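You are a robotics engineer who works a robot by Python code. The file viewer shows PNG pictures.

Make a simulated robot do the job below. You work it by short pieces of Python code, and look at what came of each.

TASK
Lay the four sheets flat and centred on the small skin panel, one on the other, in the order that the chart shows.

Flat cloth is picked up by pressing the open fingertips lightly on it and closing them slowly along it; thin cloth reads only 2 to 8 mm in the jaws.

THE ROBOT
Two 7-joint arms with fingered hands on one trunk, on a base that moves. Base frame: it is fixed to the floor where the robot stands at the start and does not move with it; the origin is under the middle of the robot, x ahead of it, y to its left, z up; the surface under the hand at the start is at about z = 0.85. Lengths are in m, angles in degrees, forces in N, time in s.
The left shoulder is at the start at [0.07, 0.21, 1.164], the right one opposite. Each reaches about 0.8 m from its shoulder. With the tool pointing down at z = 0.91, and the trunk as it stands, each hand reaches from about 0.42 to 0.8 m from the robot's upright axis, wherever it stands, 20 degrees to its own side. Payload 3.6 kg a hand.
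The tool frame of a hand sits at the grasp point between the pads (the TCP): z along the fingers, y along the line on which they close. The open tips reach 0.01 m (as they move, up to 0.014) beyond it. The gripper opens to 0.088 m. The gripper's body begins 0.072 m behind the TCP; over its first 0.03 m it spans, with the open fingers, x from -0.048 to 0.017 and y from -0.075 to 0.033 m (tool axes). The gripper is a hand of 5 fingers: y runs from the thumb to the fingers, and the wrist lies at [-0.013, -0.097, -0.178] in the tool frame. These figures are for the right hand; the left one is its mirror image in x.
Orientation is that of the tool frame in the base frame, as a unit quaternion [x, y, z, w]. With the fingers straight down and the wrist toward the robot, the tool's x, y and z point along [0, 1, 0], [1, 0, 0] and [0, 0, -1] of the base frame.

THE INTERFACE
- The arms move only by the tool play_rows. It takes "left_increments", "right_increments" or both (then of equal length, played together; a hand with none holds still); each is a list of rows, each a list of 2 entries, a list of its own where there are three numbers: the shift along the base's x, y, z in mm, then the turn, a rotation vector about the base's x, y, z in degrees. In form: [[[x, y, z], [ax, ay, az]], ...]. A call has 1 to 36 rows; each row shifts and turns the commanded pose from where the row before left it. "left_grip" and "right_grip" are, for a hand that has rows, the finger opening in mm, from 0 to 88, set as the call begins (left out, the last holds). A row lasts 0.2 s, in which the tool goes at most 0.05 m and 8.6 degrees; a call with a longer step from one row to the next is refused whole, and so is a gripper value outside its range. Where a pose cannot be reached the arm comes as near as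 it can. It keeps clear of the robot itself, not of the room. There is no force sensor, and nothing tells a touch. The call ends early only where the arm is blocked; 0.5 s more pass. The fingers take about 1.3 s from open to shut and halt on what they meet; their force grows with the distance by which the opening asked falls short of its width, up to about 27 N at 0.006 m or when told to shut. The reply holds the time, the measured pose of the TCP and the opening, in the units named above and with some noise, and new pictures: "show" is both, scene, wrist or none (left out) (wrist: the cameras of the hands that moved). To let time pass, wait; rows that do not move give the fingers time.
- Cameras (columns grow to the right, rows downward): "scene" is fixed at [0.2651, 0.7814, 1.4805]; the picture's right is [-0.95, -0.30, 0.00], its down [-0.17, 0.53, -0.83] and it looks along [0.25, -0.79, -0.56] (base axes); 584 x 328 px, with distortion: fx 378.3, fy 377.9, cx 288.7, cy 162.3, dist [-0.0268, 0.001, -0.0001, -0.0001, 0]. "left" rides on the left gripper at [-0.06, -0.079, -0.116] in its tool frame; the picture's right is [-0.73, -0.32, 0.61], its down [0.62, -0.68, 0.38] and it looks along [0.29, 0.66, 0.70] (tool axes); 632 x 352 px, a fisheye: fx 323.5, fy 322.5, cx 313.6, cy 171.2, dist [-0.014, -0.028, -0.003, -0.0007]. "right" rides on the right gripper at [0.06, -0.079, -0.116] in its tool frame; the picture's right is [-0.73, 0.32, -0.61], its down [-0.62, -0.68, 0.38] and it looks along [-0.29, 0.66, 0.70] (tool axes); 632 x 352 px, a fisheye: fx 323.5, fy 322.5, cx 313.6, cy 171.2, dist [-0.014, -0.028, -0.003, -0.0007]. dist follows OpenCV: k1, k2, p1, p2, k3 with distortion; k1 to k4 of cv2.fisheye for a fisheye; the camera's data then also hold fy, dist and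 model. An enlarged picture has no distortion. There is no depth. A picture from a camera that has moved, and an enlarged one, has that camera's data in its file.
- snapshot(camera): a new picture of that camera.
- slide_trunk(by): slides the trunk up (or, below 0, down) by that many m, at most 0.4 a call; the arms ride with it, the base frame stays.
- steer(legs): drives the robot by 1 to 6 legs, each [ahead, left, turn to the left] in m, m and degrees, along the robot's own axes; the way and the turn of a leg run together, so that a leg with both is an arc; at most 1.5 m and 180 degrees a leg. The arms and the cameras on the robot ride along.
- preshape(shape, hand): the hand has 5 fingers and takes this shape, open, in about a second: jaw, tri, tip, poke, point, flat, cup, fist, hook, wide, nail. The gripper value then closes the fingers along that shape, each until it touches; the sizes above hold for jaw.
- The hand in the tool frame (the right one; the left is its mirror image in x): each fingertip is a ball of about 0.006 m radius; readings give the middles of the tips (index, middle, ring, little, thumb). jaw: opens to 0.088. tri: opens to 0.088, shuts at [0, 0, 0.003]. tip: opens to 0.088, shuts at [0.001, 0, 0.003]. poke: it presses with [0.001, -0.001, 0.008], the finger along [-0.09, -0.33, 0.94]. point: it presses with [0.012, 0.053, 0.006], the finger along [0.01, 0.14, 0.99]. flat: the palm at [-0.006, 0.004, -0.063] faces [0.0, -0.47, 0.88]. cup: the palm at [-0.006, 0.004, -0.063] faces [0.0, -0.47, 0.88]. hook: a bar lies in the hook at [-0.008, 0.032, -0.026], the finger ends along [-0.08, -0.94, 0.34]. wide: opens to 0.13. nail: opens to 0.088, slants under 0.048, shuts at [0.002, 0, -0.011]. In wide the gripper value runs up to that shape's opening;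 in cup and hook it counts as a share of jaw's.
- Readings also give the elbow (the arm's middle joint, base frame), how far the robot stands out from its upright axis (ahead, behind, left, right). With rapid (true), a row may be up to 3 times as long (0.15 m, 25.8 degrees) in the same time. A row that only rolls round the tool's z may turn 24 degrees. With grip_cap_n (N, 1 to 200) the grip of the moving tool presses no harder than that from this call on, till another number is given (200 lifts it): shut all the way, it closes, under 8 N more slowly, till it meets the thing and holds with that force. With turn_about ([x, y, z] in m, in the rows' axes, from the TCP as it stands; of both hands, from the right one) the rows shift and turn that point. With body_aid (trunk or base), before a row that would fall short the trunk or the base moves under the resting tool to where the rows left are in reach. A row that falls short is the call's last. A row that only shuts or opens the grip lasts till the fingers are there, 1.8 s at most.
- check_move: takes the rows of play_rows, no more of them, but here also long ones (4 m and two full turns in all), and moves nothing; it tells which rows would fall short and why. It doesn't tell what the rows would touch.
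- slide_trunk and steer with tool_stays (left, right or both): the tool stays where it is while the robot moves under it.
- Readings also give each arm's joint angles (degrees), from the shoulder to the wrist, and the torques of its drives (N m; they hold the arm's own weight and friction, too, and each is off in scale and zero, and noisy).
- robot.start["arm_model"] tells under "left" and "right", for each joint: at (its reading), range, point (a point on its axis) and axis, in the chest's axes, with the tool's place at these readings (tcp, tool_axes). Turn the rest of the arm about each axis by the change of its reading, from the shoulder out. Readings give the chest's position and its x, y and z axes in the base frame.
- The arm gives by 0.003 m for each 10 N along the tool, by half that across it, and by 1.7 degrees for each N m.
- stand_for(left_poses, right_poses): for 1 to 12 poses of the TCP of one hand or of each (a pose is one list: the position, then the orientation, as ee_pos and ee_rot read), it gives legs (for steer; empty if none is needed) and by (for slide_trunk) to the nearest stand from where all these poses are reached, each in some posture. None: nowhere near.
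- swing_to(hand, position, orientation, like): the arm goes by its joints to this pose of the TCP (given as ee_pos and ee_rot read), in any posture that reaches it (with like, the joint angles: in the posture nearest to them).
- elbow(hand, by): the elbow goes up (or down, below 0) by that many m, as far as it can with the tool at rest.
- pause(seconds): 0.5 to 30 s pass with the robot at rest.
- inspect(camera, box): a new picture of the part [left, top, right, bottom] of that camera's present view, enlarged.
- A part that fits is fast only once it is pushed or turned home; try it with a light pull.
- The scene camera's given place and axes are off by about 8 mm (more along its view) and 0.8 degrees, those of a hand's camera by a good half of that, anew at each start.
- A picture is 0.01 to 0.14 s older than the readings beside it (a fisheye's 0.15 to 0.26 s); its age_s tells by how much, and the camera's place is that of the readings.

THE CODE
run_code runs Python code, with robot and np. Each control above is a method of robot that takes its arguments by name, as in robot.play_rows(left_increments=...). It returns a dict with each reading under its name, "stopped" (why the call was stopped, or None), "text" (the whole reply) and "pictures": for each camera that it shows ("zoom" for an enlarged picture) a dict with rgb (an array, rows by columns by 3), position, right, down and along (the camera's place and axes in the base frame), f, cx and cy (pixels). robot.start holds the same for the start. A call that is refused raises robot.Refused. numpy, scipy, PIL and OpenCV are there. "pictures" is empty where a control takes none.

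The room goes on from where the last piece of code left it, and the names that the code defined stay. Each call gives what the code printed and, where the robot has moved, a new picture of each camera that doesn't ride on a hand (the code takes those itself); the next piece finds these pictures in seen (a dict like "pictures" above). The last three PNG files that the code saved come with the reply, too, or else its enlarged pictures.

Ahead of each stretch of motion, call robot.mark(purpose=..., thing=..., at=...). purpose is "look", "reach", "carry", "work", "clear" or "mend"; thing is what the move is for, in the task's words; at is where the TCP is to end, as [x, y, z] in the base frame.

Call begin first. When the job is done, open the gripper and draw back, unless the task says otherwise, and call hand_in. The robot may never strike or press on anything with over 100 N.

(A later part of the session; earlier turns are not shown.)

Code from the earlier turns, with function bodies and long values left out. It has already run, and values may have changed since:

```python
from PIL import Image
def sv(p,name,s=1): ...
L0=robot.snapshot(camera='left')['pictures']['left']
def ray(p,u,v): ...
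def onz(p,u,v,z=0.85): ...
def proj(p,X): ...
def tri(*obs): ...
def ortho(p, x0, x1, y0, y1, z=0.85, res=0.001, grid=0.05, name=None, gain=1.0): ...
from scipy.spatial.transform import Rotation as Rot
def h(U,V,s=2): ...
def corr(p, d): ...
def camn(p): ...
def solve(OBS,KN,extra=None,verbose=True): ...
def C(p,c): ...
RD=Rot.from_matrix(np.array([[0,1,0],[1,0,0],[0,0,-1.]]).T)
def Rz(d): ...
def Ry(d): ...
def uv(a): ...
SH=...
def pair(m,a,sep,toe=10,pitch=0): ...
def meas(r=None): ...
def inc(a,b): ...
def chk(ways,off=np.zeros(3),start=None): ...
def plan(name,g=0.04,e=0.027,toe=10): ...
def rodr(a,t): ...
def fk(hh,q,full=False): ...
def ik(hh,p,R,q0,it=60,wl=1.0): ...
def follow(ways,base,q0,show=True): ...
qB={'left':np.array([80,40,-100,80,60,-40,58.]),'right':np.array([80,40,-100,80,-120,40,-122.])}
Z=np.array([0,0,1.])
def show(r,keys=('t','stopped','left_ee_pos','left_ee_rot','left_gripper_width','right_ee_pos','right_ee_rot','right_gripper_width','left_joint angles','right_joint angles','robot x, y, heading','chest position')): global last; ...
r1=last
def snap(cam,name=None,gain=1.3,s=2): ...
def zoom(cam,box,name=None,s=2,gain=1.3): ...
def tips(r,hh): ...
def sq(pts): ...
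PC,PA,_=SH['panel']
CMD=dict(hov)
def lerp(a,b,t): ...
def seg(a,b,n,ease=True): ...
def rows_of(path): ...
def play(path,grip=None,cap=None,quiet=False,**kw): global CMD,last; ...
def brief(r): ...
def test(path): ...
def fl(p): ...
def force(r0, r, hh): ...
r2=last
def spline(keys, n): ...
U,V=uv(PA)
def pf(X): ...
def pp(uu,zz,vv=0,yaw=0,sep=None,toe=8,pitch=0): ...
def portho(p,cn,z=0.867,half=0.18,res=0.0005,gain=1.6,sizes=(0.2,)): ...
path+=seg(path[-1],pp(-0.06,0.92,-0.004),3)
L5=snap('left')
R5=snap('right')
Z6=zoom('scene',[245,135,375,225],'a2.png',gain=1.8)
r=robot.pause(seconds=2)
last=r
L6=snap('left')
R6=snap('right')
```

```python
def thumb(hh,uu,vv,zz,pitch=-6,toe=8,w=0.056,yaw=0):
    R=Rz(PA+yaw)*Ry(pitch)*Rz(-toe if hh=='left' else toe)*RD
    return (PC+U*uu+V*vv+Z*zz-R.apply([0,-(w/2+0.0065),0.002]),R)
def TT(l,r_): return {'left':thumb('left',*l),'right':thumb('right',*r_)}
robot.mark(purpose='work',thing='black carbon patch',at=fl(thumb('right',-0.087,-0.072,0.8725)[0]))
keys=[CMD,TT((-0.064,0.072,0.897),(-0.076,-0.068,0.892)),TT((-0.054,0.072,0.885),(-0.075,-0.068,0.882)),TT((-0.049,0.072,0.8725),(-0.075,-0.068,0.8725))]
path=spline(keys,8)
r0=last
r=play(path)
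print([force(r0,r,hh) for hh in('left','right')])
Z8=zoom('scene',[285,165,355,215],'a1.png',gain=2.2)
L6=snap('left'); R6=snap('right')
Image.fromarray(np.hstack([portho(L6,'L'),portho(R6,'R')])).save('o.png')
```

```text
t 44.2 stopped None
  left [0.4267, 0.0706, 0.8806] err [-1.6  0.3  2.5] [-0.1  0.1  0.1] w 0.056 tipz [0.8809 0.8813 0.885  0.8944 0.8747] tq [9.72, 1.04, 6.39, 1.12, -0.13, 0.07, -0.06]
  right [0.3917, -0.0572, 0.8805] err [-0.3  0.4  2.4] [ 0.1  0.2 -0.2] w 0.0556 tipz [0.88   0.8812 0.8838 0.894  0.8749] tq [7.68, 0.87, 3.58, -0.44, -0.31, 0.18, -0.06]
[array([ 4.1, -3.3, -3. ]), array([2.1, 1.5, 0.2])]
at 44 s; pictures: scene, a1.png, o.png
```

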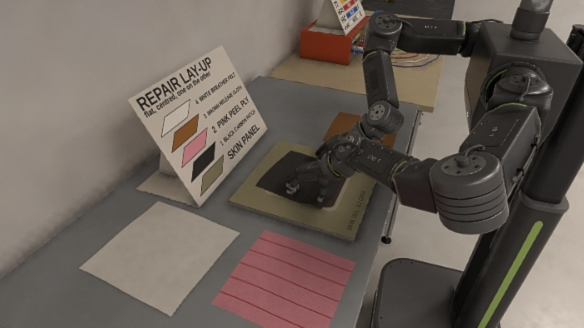

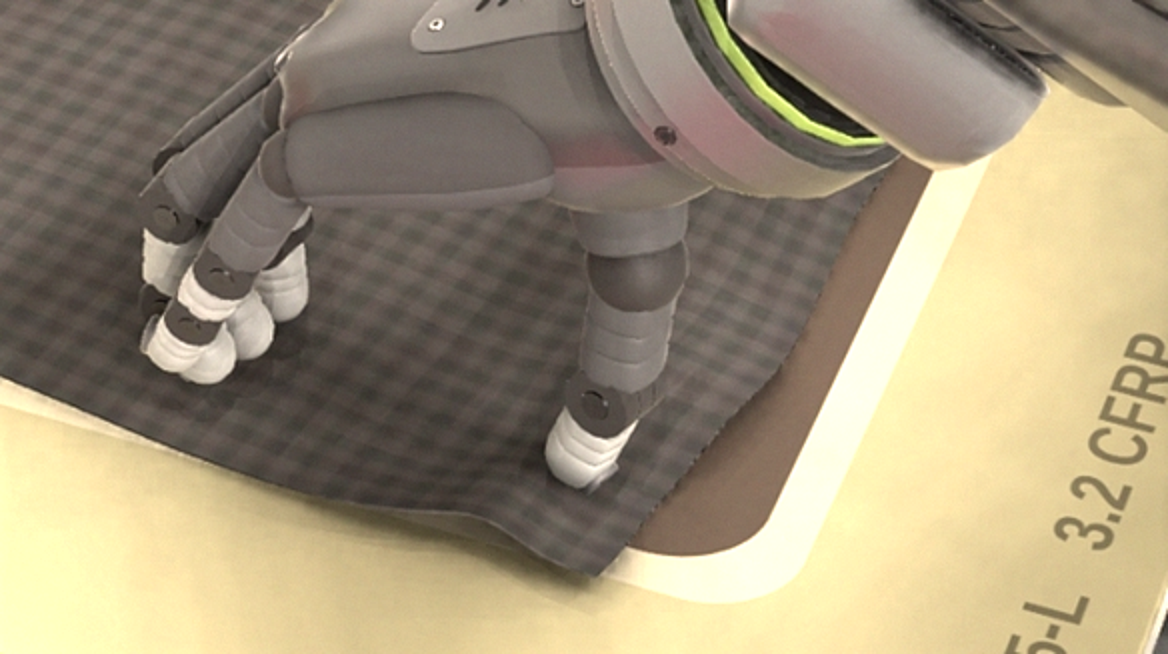

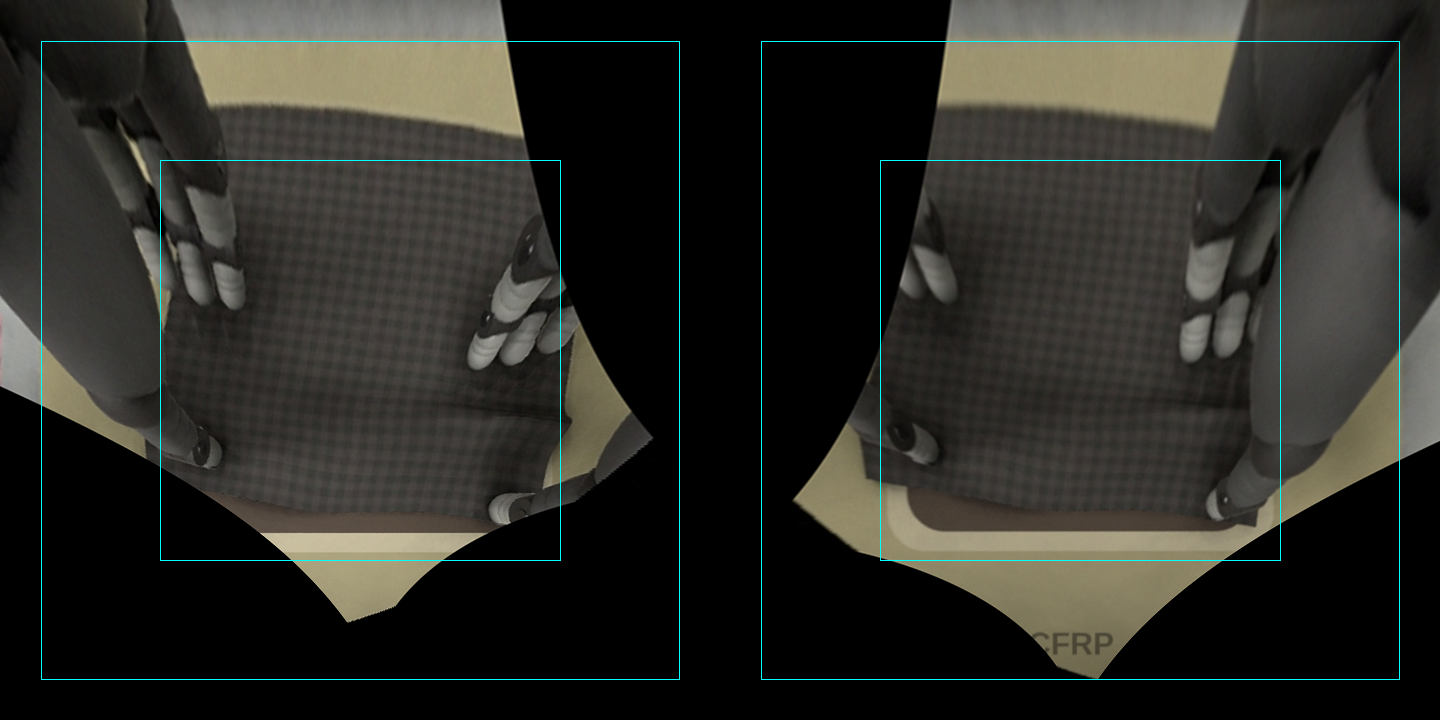

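```python
r=play(seg(CMD,TT((-0.082,0.069,0.8733),(-0.091,-0.076,0.8733)),7))
Z8=zoom('scene',[245,135,375,225],'a1.png',gain=1.8)
L6=snap('left'); R6=snap('right')
Image.fromarray(np.hstack([portho(L6,'L'),portho(R6,'R')])).save('o.png')
```

```text
t 46.1 stopped None
  left [0.3936, 0.0704, 0.8809] err [-1.6  0.5  2. ] [-0.1  0.1  0.1] w 0.056 tipz [0.8812 0.8816 0.8853 0.8947 0.8748] tq [7.53, 0.87, 5.86, 1.85, -0.05, -0.02, -0.06]
  right [0.3754, -0.0628, 0.8785] err [ 0.   1.5 -0.4] [-0.   0.5 -0. ] w 0.0565 tipz [0.8778 0.879  0.8817 0.8919 0.8731] tq [8.0, 0.11, 3.43, -1.02, -0.57, 0.2, 0.03]
at 46 s; pictures: scene, a1.png, o.png
```

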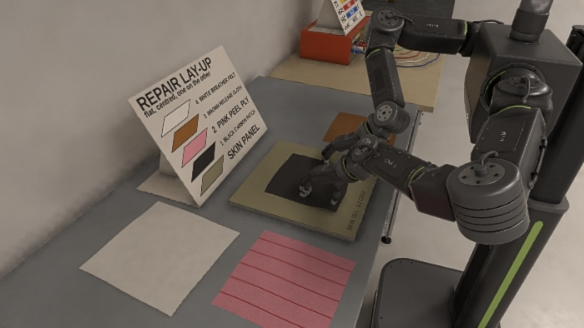

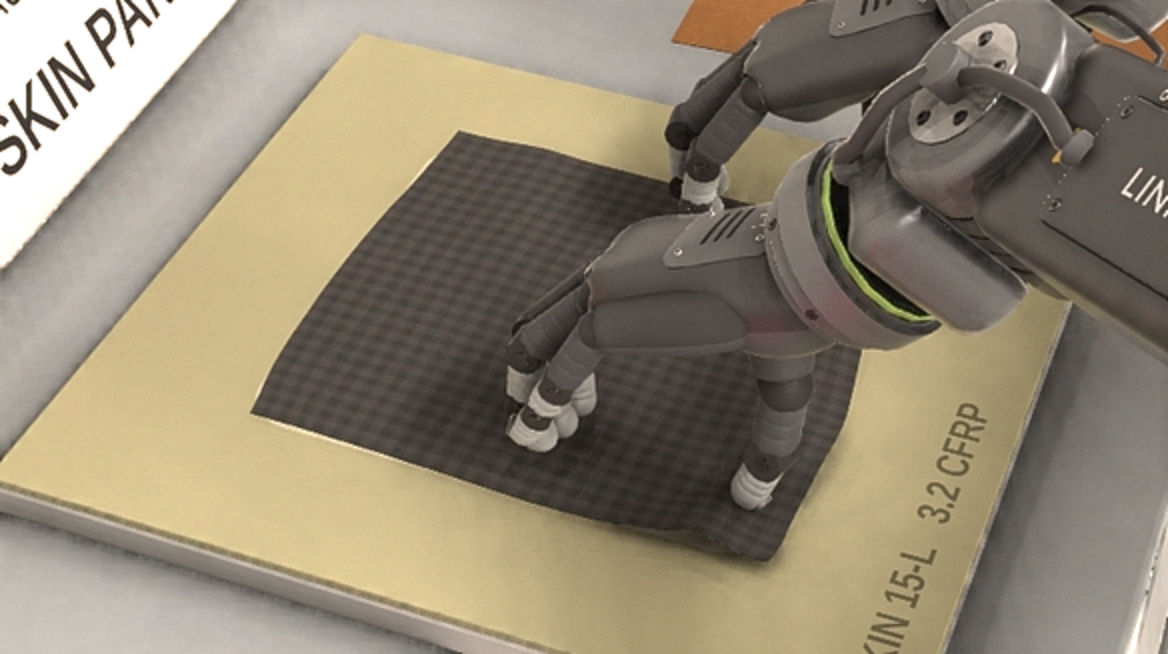

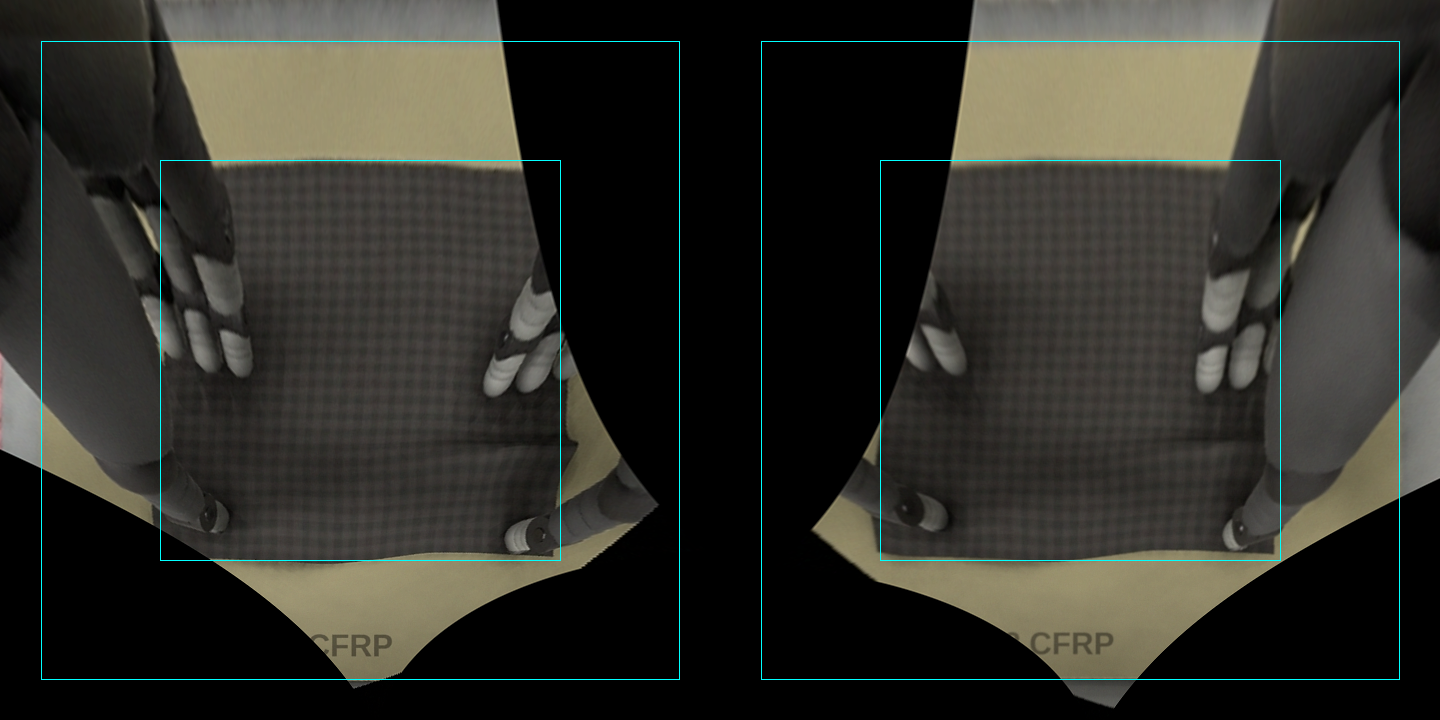

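```python
print([pf(onz(C(Z8,'S'),*h(*q),z=0.867)) for q in((250,412),(458,130),(767,561))])
A=zoom('left',[440,0,620,130],'a1.png',gain=2.2)
B=zoom('scene',[295,185,345,215],'a2.png',gain=2.2)
```

```text
[array([0.0927, 0.0925, 0.867 ]), array([ 0.093 , -0.1054,  0.867 ]), array([-0.097 ,  0.0933,  0.867 ])]
at 46 s; pictures: a1.png, a2.png
```

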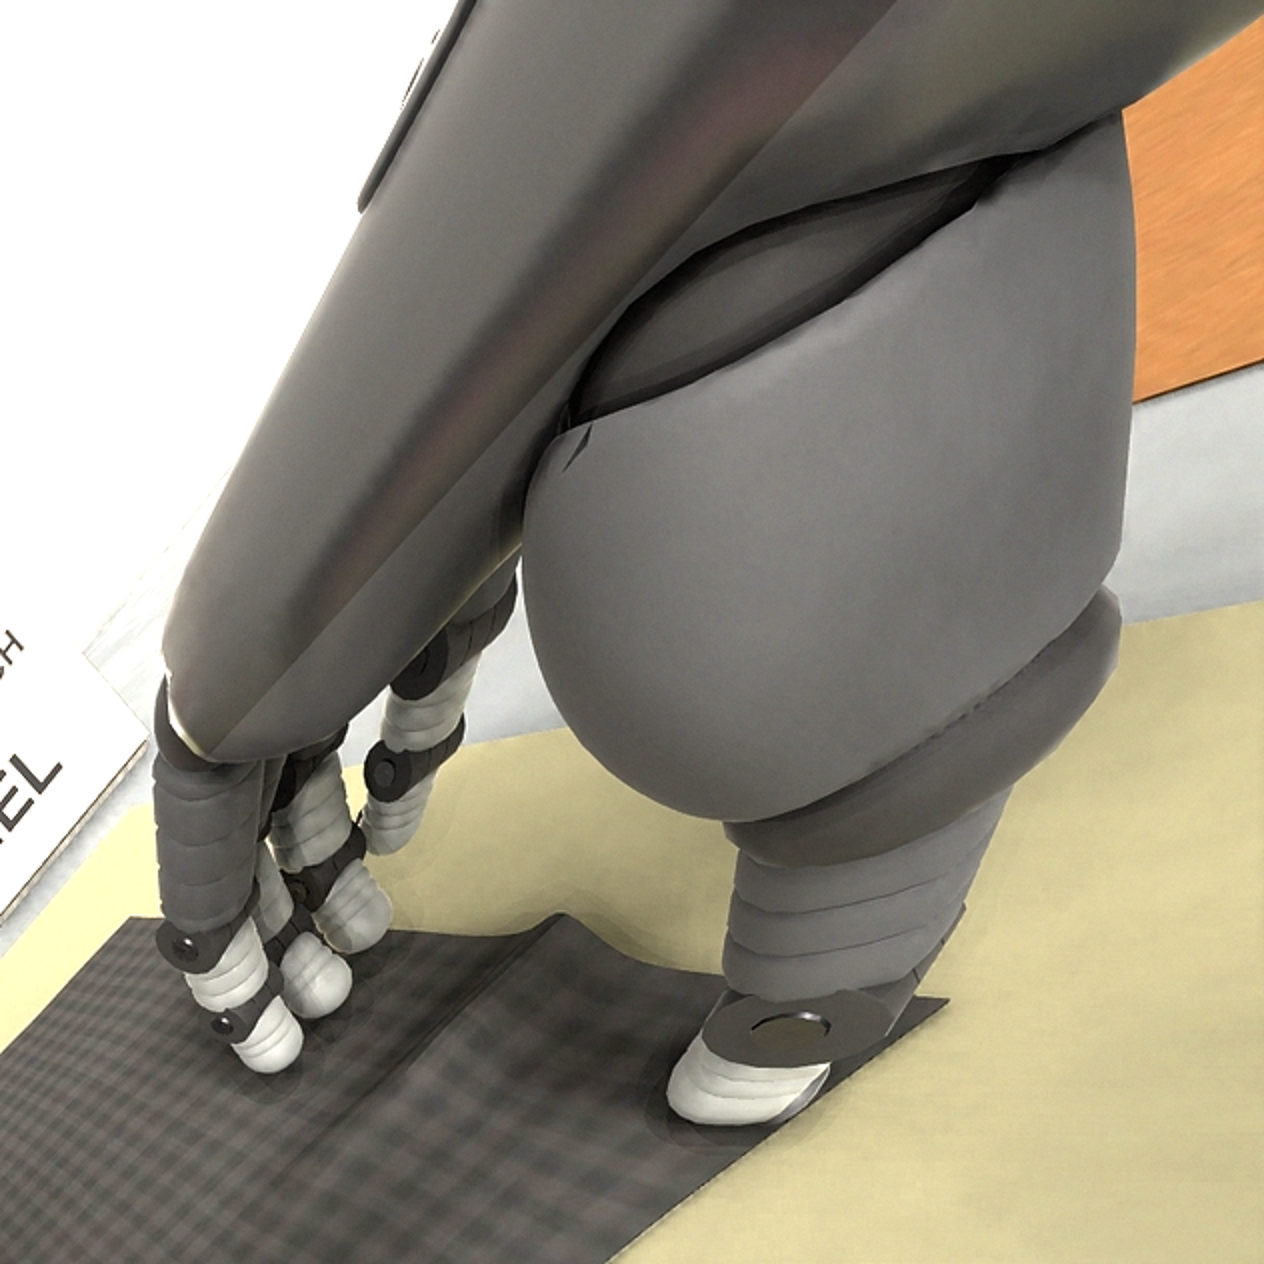

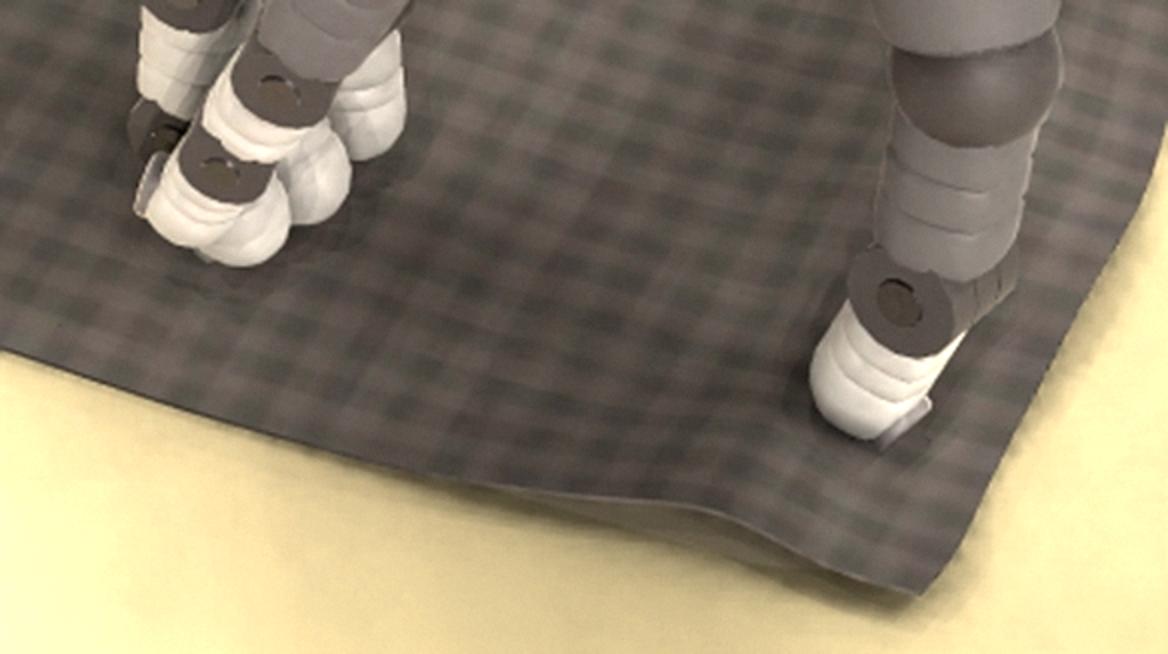

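```python
def Rx(d): return Rot.from_euler('x',d,degrees=True)
def fing(hh,uu,vv,zz,pitch=4,roll=8,toe=0,yaw=0):
    sg=1 if hh=='right' else -1
    R=Rz(PA+yaw+sg*toe)*Ry(pitch)*Rx(sg*roll)*RD
    return (PC+U*uu+V*vv+Z*zz-R.apply([-0.009*sg,0.034,0.0025]),R)
def FF(l,r_): return {'left':fing('left',*l),'right':fing('right',*r_)}
w=FF((-0.066,0.074,0.895),(-0.041,-0.085,0.895))
for hh in w: print(hh,[pf(x) for x in w[hh][0]+w[hh][1].apply(r1[hh+'_fingertips'] if 0 else r2[hh+'_fingertips'])])
up={hh:(CMD[hh][0]+Z*0.015,CMD[hh][1]) for hh in CMD}
path=spline([CMD,up,w],7); print(test(path))
robot.mark(purpose='work',thing='black carbon patch',at=fl(w['right'][0]-Z*0.022))
r=play(path)
L6=snap('left'); R6=snap('right')
Image.fromarray(np.hstack([portho(L6,'L'),portho(R6,'R')])).save('o.png')
A=zoom('left',[440,0,620,130],'a1.png',gain=2.2,s=1)
B=zoom('scene',[285,175,355,215],'a2.png',gain=2.2)
```

```text
left [array([-0.0658,  0.0598,  0.8954]), array([-0.0655,  0.0735,  0.8945]), array([-0.0656,  0.0882,  0.8951]), array([-0.0632,  0.1023,  0.9037]), array([-0.1345,  0.065 ,  0.9019])]
right [array([-0.0423, -0.0706,  0.8949]), array([-0.0406, -0.0852,  0.8952]), array([-0.0409, -0.0987,  0.8955]), array([-0.0381, -0.1136,  0.9036]), array([-0.1092, -0.0765,  0.9016])]
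every row is in reach

t 48.0 stopped None
  left [0.3429, 0.0758, 0.9007] err [-1.1  0.5 -0.4] [-0. -0.  0.] w 0.0561 tipz [0.896  0.8943 0.8959 0.9027 0.9007] tq [7.59, 0.89, 6.76, 1.14, -0.19, 0.17, -0.08]
  right [0.3572, -0.0677, 0.9021] err [-0.4  0.4  1. ] [-0.   0.1 -0. ] w 0.0557 tipz [0.8965 0.8955 0.8964 0.9039 0.9029] tq [8.08, 0.67, 4.33, -0.83, -0.65, 0.11, 0.0]
at 48 s; pictures: scene, o.png, a1.png, a2.png
```

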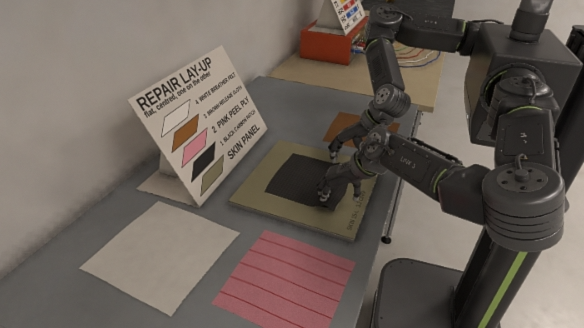

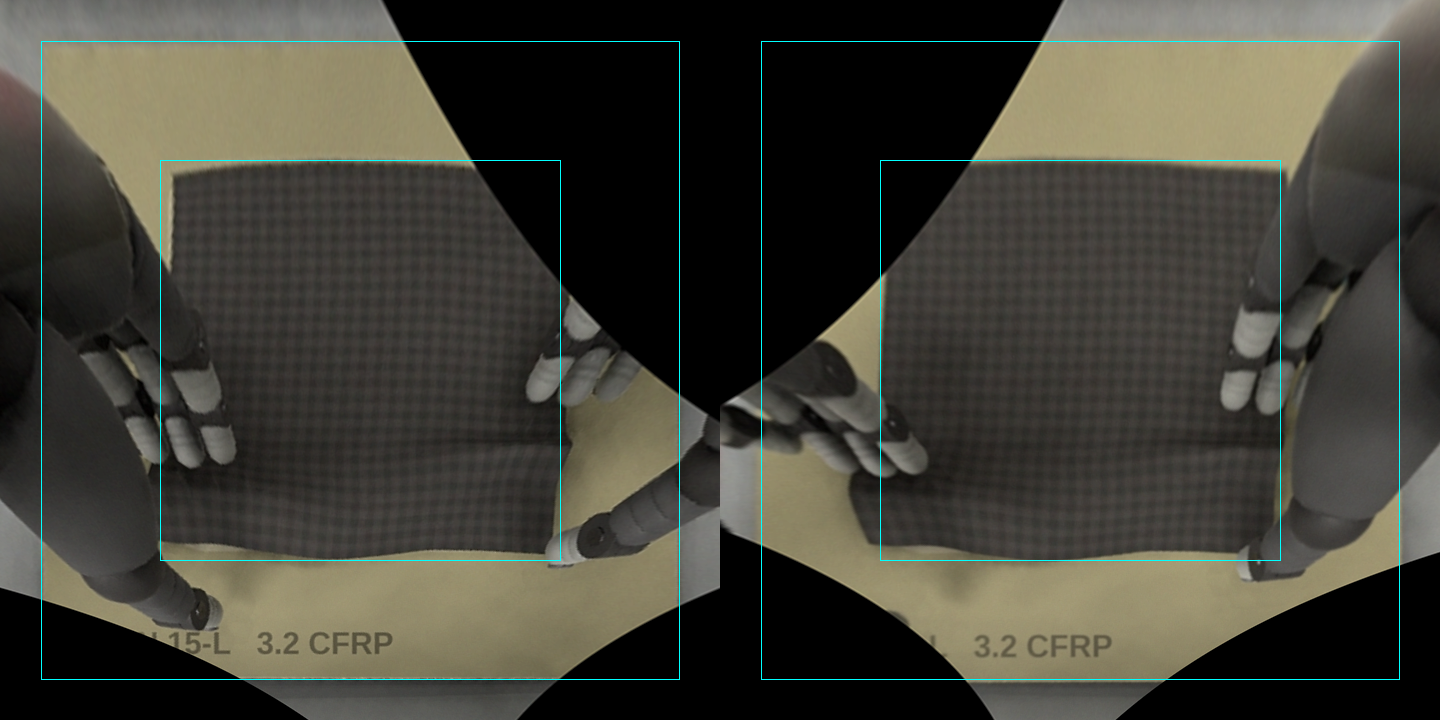

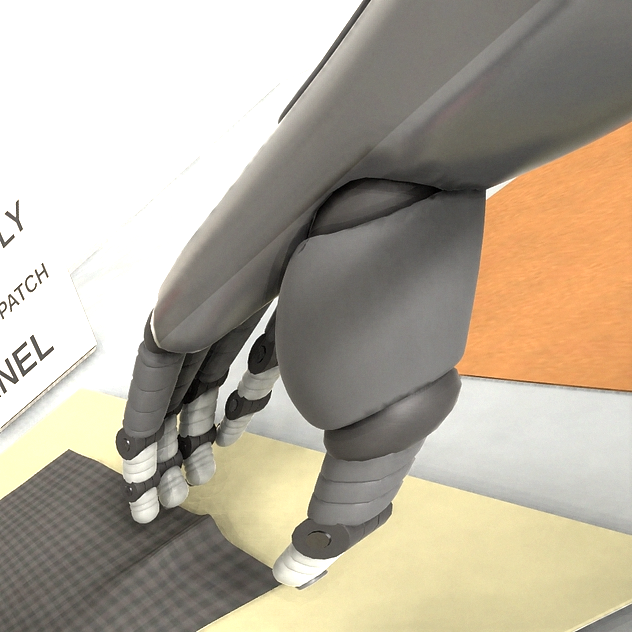

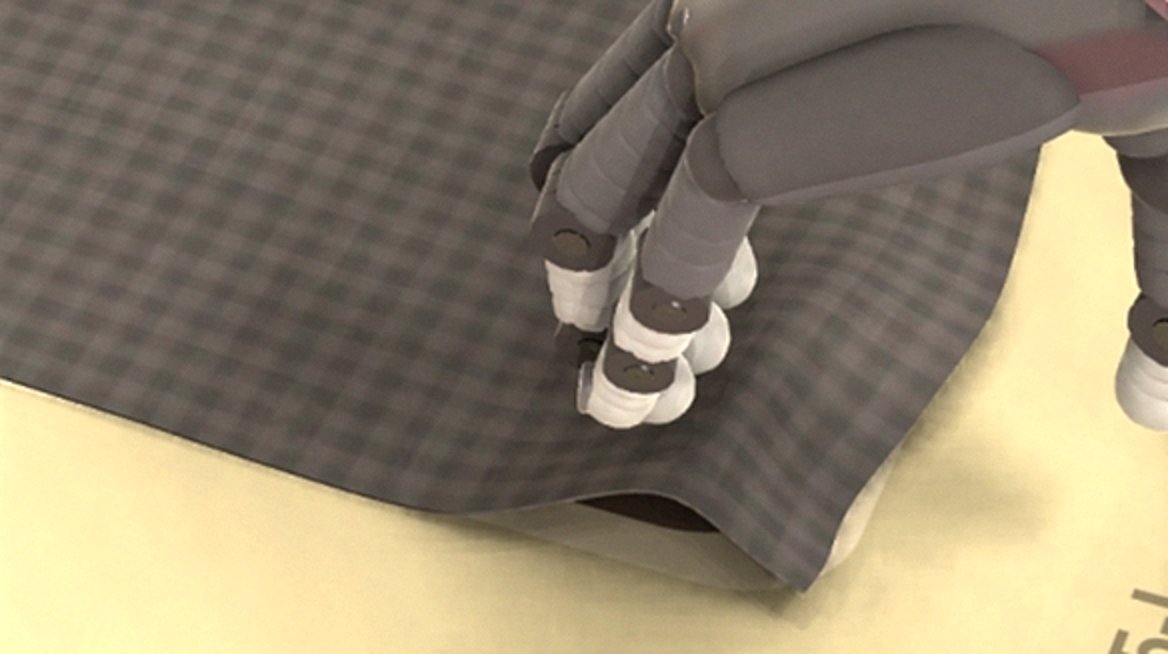

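```python
dn=FF((-0.065,0.076,0.8695),(-0.042,-0.085,0.8695))
path=seg(CMD,dn,4)+[dn]*6
r=play(path)
B=zoom('scene',[285,175,355,215],'a1.png',gain=2.2)
robot.mark(purpose='clear',thing='black carbon patch',at=fl(dn['right'][0]+Z*0.05))
r=play(seg(CMD,{hh:(CMD[hh][0]+Z*0.05,CMD[hh][1]) for hh in CMD},4))
L6=snap('left'); R6=snap('right')
Image.fromarray(np.hstack([portho(L6,'L'),portho(R6,'R')])).save('o.png')
B=zoom('scene',[285,175,355,215],'a2.png',gain=2.2)
```

```text
t 50.2 stopped None
  left [0.3455, 0.077, 0.8799] err [ 0.3 -0.2  4.3] [-0.1 -0.7 -0.3] w 0.0559 tipz [0.8756 0.8734 0.8755 0.8824 0.8795] tq [3.1, 2.05, 2.13, 0.49, 0.63, -0.4, -0.09]
  right [0.3573, -0.0685, 0.8795] err [ 0.7 -0.4  3.9] [-0.1 -0.6  0. ] w 0.0553 tipz [0.8743 0.8719 0.8742 0.8817 0.8798] tq [6.05, -0.58, 1.61, 0.06, 0.98, -0.42, -0.02]
t 51.5 stopped None
  left [0.3428, 0.077, 0.9257] err [-2.4 -0.2  0.1] [ 0.  -0.1  0.2] w 0.0562 tipz [0.921  0.9195 0.921  0.9278 0.9257] tq [7.57, 1.12, 7.05, 1.43, -0.15, 0.19, -0.08]
  right [0.3557, -0.0688, 0.9258] err [-0.9 -0.7  0.2] [ 0.   0.1 -0.1] w 0.0556 tipz [0.9201 0.9185 0.92   0.9275 0.9266] tq [8.35, 1.58, 4.2, -0.92, -0.51, 0.21, -0.02]
at 51 s; pictures: scene, a1.png, o.png, a2.png
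```

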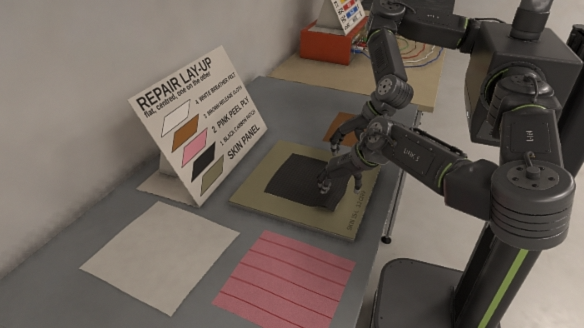

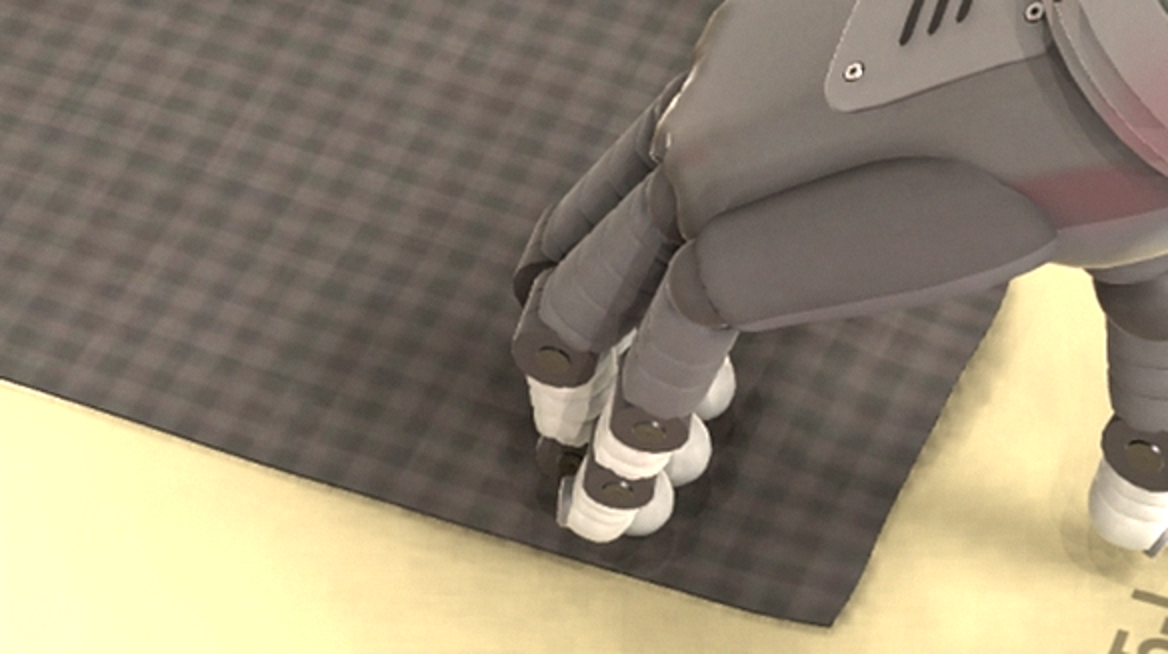

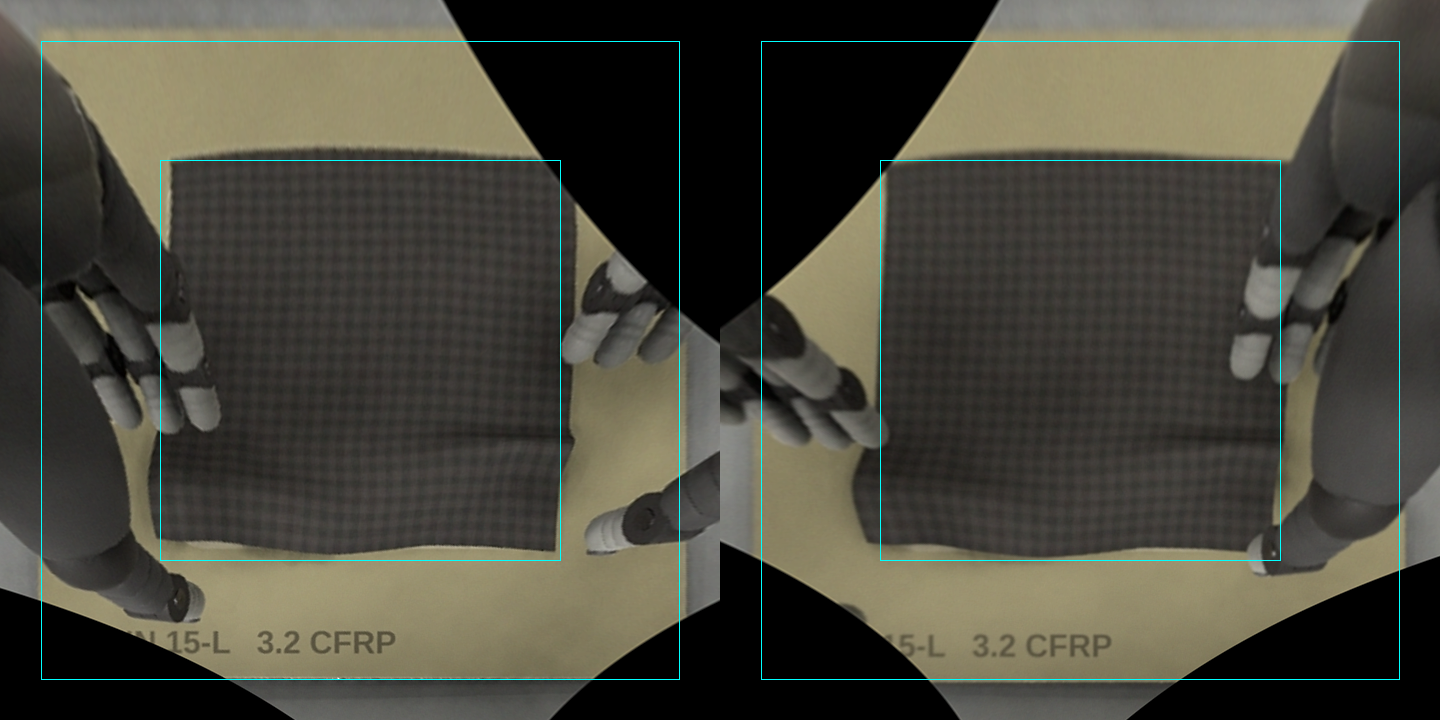

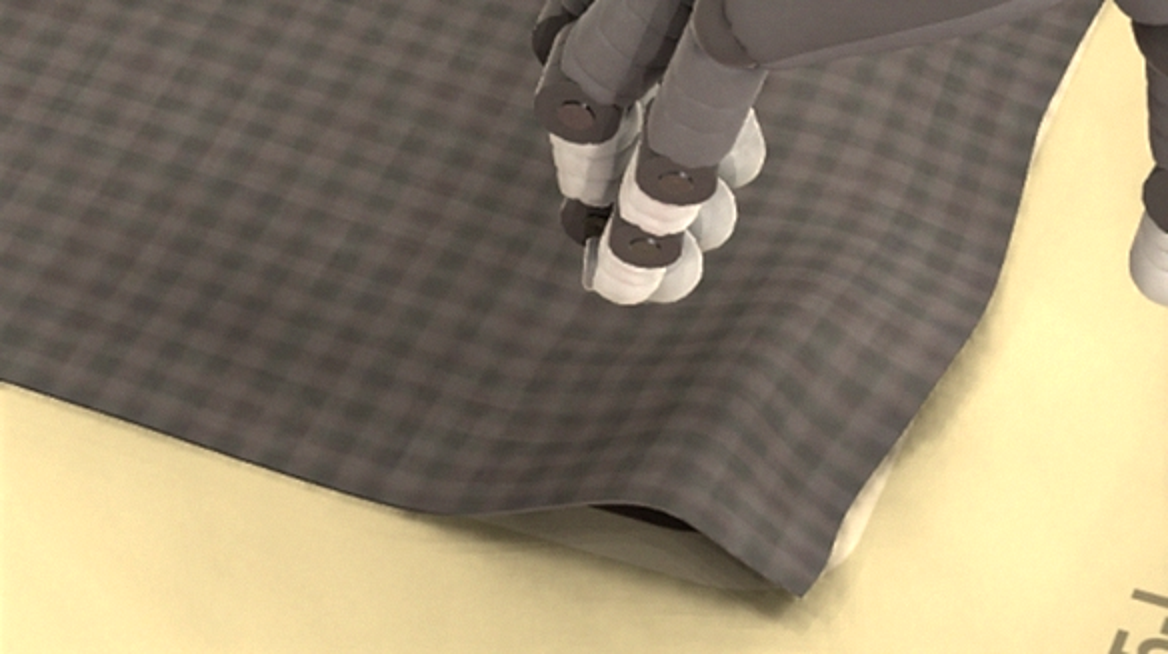

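```python
Zb=zoom('scene',[245,135,375,225],'a1.png',gain=1.8)
A=zoom('right',[0,0,160,352],'a2.png',gain=1.4,s=1)
A=zoom('left',[0,150,330,352],'a3.png',gain=1.4,s=1)
qN={hh:np.array(last[hh+'_joint angles']) for hh in CMD}; print(qN,last['stands out'],last['chest position'],last['left_elbow'])
def plan2(name,g=0.05,e=0.03,toe=6):
    c,a,s=SH[name]; u,v=uv(a); sep=s-2*e; m=c+u*(-s/2+g); L=s-g-0.015
    return [pair(m+Z*0.90,a,sep,toe),pair(m+Z*0.858,a,sep,toe),pair(m+u*0.04+Z*(0.89+L),a,sep,toe),pair(PC+U*(s/2+0.008)+Z*(0.885+L),PA,sep,toe),pair(PC+U*(s/2-L)+Z*0.88,PA,sep,toe)]
for b in [(-0.06,0.17),(-0.08,0.14),(-0.08,0.17),(-0.1,0.15),(-0.08,0.2)]:
    print(b,follow(plan2('pink'),np.array([b[0],b[1],1.1645]),qB,False))
```

```text
{'left': array([  87.1,   88.8, -102.6,  140.3,   53.8,  -54.4,   60.3]), 'right': array([ 100.6,   -1.2, -109.8,  111.4, -120.7,   78.5,  -52.1])} [0.456, 0.267, 0.584, 0.268] [-0.0371, -0.1859, 1.1709] [0.0642, 0.3271, 1.1644]
(-0.06, 0.17) {'left': np.float64(6.7), 'right': np.float64(12.1)}
(-0.08, 0.14) {'left': np.float64(12.4), 'right': np.float64(10.8)}
(-0.08, 0.17) {'left': np.float64(10.7), 'right': np.float64(13.0)}
(-0.1, 0.15) {'left': np.float64(15.8), 'right': np.float64(13.3)}
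(-0.08, 0.2) {'left': np.float64(9.6), 'right': np.float64(13.6)}
at 51 s; pictures: a1.png, a2.png, a3.png
```

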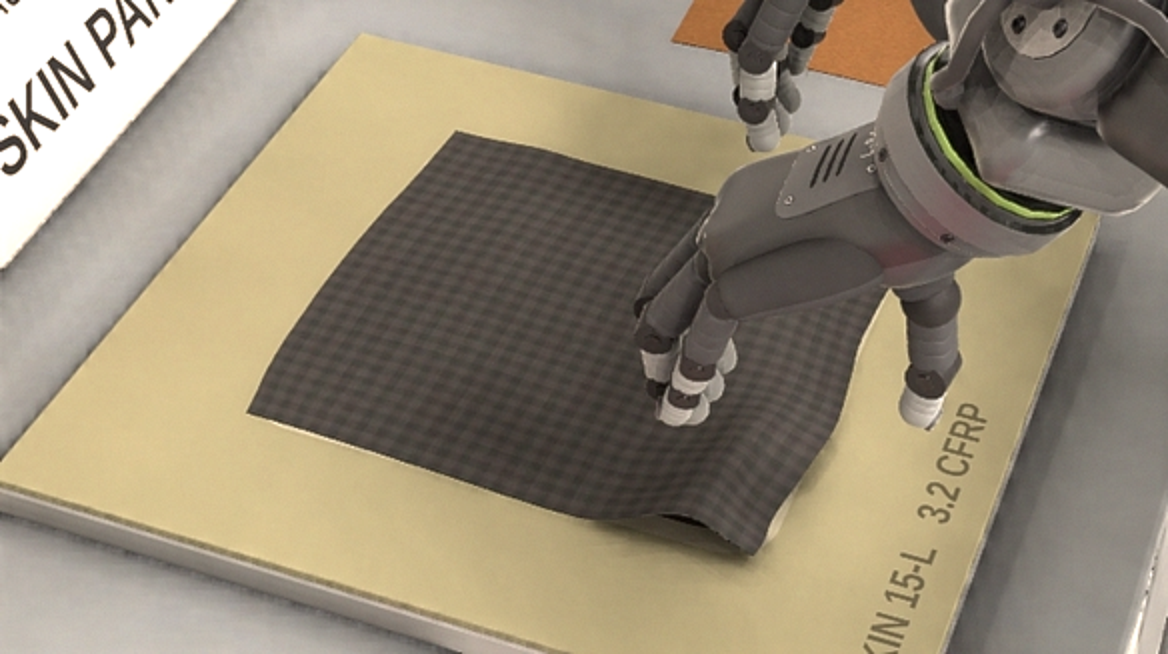

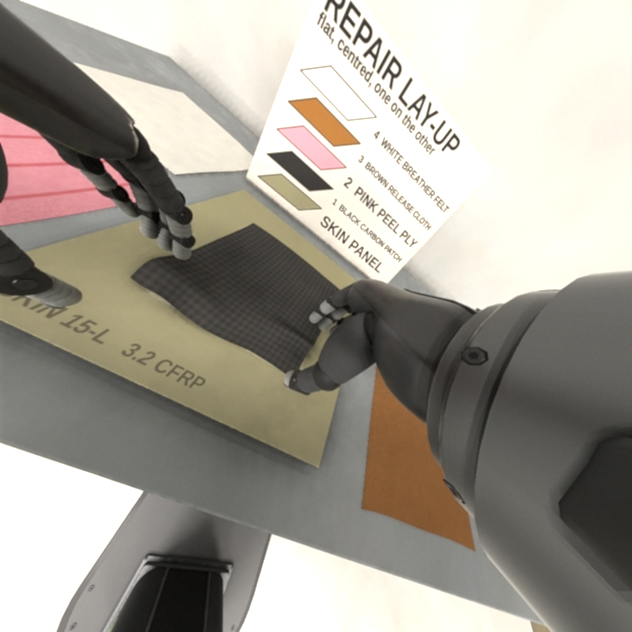

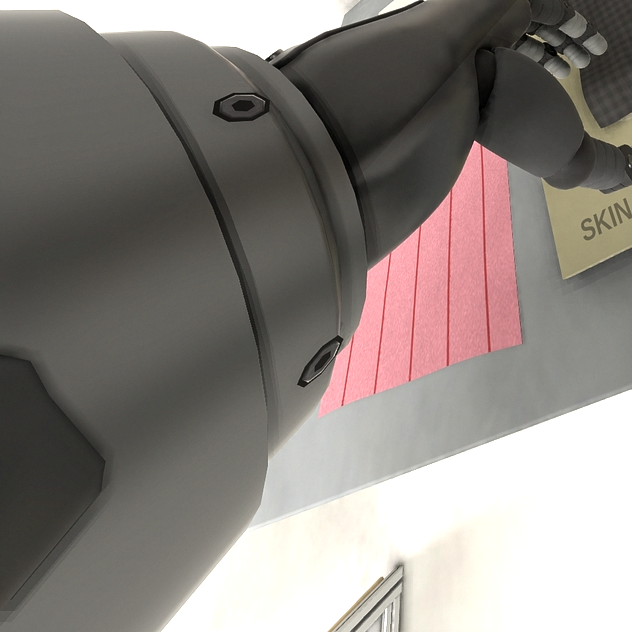

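```python
o,d=ray(C(A,'L'),402,568); print(o,d, onz(C(A,'L'),402,568,z=0))
o,d=ray(C(L0,'L'),*h(440,650)); print(o,d,onz(C(L0,'L'),*h(440,650),z=0))
print([pf(onz(C(Zb,'S'),*h(*q),z=0.867)) for q in((247,411),(456,130),(752,556))])
A=zoom('left',[100,300,330,352],'a3.png',gain=1.0,s=1)
A2=zoom('scene',[0,200,120,328],'a2.png',gain=1.0,s=1)
```

```text
[0.27822294 0.03863137 1.05349697] [-0.16144725  0.82070838 -0.54806254] [-0.03211425  1.61621372  0.        ]
[0.36388837 0.10904778 1.28565305] [ 0.33219079  0.73096686 -0.59610128] [1.08034732 1.68557479 0.        ]
[array([0.0939, 0.0924, 0.867 ]), array([ 0.0938, -0.105 ,  0.867 ]), array([-0.0917,  0.093 ,  0.867 ])]
at 51 s; pictures: a3.png, a2.png
```

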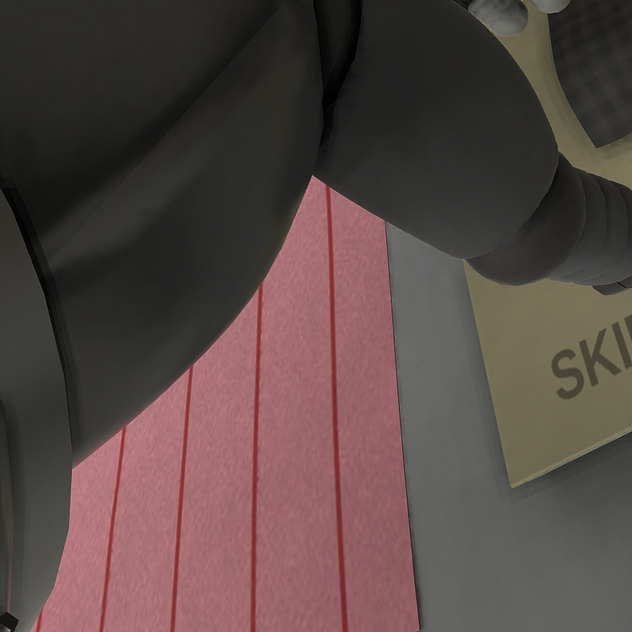

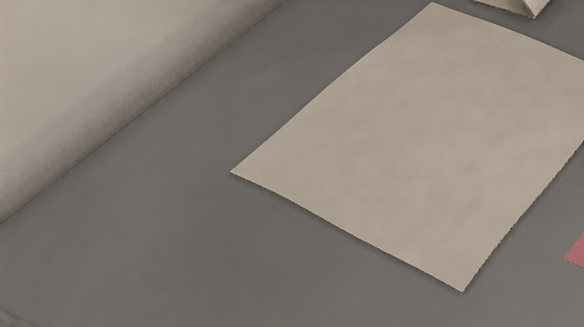

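```python
def drive(x,y,hd=0):
    global last,CMD
    x0,y0,h0=last['robot x, y, heading']; d=Rz(-h0).apply([x-x0,y-y0,0])
    r=robot.steer(legs=[[float(d[0]),float(d[1]),float(hd-h0) if abs(hd-h0)>1 else 0.0]]); last=r; CMD=meas(r)
    print(r['t'],r['stopped'],r['robot x, y, heading'],r['left_ee_pos'],r['right_ee_pos']); return r
c,a,s=SH['pink']; u,v=uv(a); SEP=s-0.06; m=c+u*(-s/2+0.05); TOE=5
pre=pair(m+Z*0.875,a,SEP,TOE,pitch=-0.5)
robot.mark(purpose='reach',thing='pink peel ply',at=fl(pre['left'][0]-Z*0.016))
r=drive(-0.10,0.15)
path=spline([CMD,pair(m+Z*0.90-u*0.01,a,SEP,TOE,pitch=-0.5),pre],6)
print(test(path)); print(test([pre]+plan2('pink')[1:]))
r=play(path,grip=40); rfree=r
print(r['left_fingertips'],r['right_fingertips'])
L6=snap('left','l.png',1.3); R6=snap('right','r.png',1.3)
```

```text
54.6 None [-0.0974, 0.1482, 0.3] [0.2866, 0.4117, 0.9252] [0.2996, 0.2663, 0.9255]
every row is in reach

every row is in reach

t 56.2 stopped None
  left [0.3495, 0.4088, 0.8743] err [-0.3  1.2 -0.7] [-0.1  0.1 -0.2] w 0.0397 tipz [0.872  0.8718 0.874  0.8846 0.8716] tq [9.67, 2.46, 7.38, 2.09, -0.38, 0.2, 0.02]
  right [0.3271, 0.252, 0.8759] err [-2.5  1.7  0.9] [-0.   0.3 -0.1] w 0.0393 tipz [0.872  0.8739 0.8758 0.8868 0.8732] tq [8.29, 0.7, 3.97, -0.61, -0.73, 0.19, 0.02]
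[[-0.0051, 0.026, 0.0025], [0.0087, 0.0268, 0.0027], [0.0227, 0.027, 0.0005], [0.036, 0.0278, -0.0101], [0.0008, -0.026, 0.0025]] [[0.0054, 0.0256, 0.004], [-0.0087, 0.0253, 0.0021], [-0.0223, 0.0277, 0.0002], [-0.0353, 0.028, -0.0107], [-0.0004, -0.026, 0.0026]]
at 56 s; pictures: scene, l.png, r.png
```

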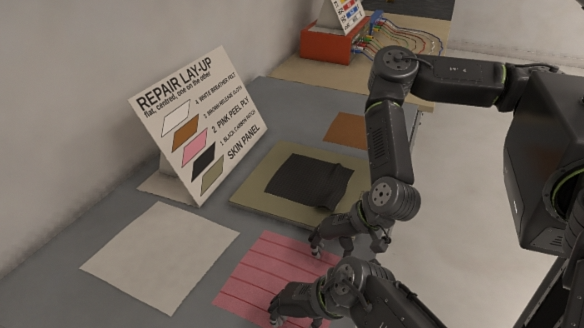

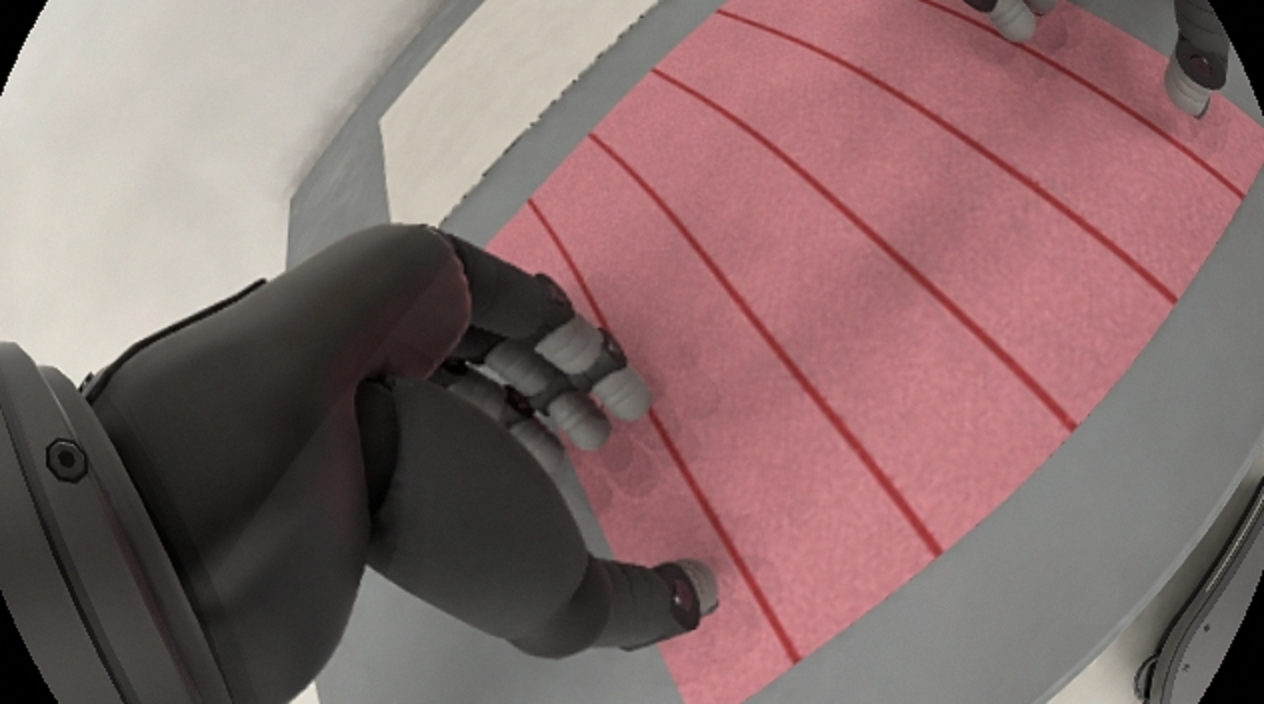

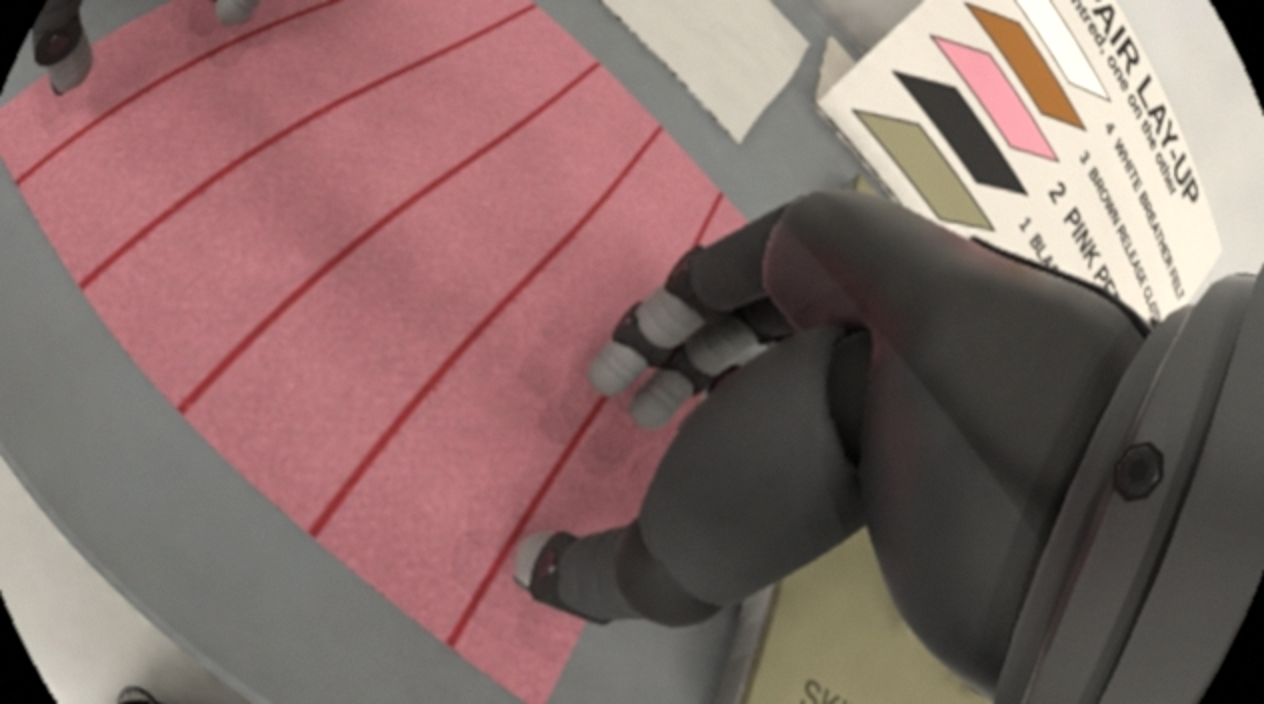

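```python
g=pair(m+Z*0.857,a,SEP,TOE,pitch=-0.5)
r=play(seg(CMD,g,4))
r=play([g],grip=28,cap=12)
L6=snap('left','l.png',1.3); R6=snap('right','r.png',1.3)
```

```text
t 57.6 stopped None
  left [0.3503, 0.4093, 0.8597] err [0.5 1.7 2.7] [-0.1  0.1 -0.2] w 0.0398 tipz [0.8574 0.8572 0.8594 0.87   0.8571] tq [7.47, 1.89, 4.01, 0.84, 0.16, -0.08, -0.13]
  right [0.3297, 0.2501, 0.8598] err [ 0.1 -0.2  2.8] [ 0.1  0.2 -0.1] w 0.0397 tipz [0.8559 0.8578 0.8598 0.8707 0.8571] tq [6.91, 0.34, 2.5, -0.31, 0.24, -0.21, -0.05]
t 58.4 stopped None
  left [0.3499, 0.4095, 0.8595] err [0.1 1.9 2.5] [-0.1  0.1 -0.2] w 0.0305 tipz [0.8568 0.8566 0.8595 0.8699 0.8577] tq [7.07, 1.49, 4.44, 0.45, -0.18, -0.05, -0.06]
  right [0.3287, 0.2506, 0.8594] err [-0.9  0.3  2.4] [ 0.1  0.2 -0.1] w 0.0284 tipz [0.8567 0.8568 0.8595 0.8695 0.8584] tq [6.79, -0.67, 2.73, -0.33, 0.13, 0.04, 0.0]
at 59 s; pictures: scene, l.png, r.png
```

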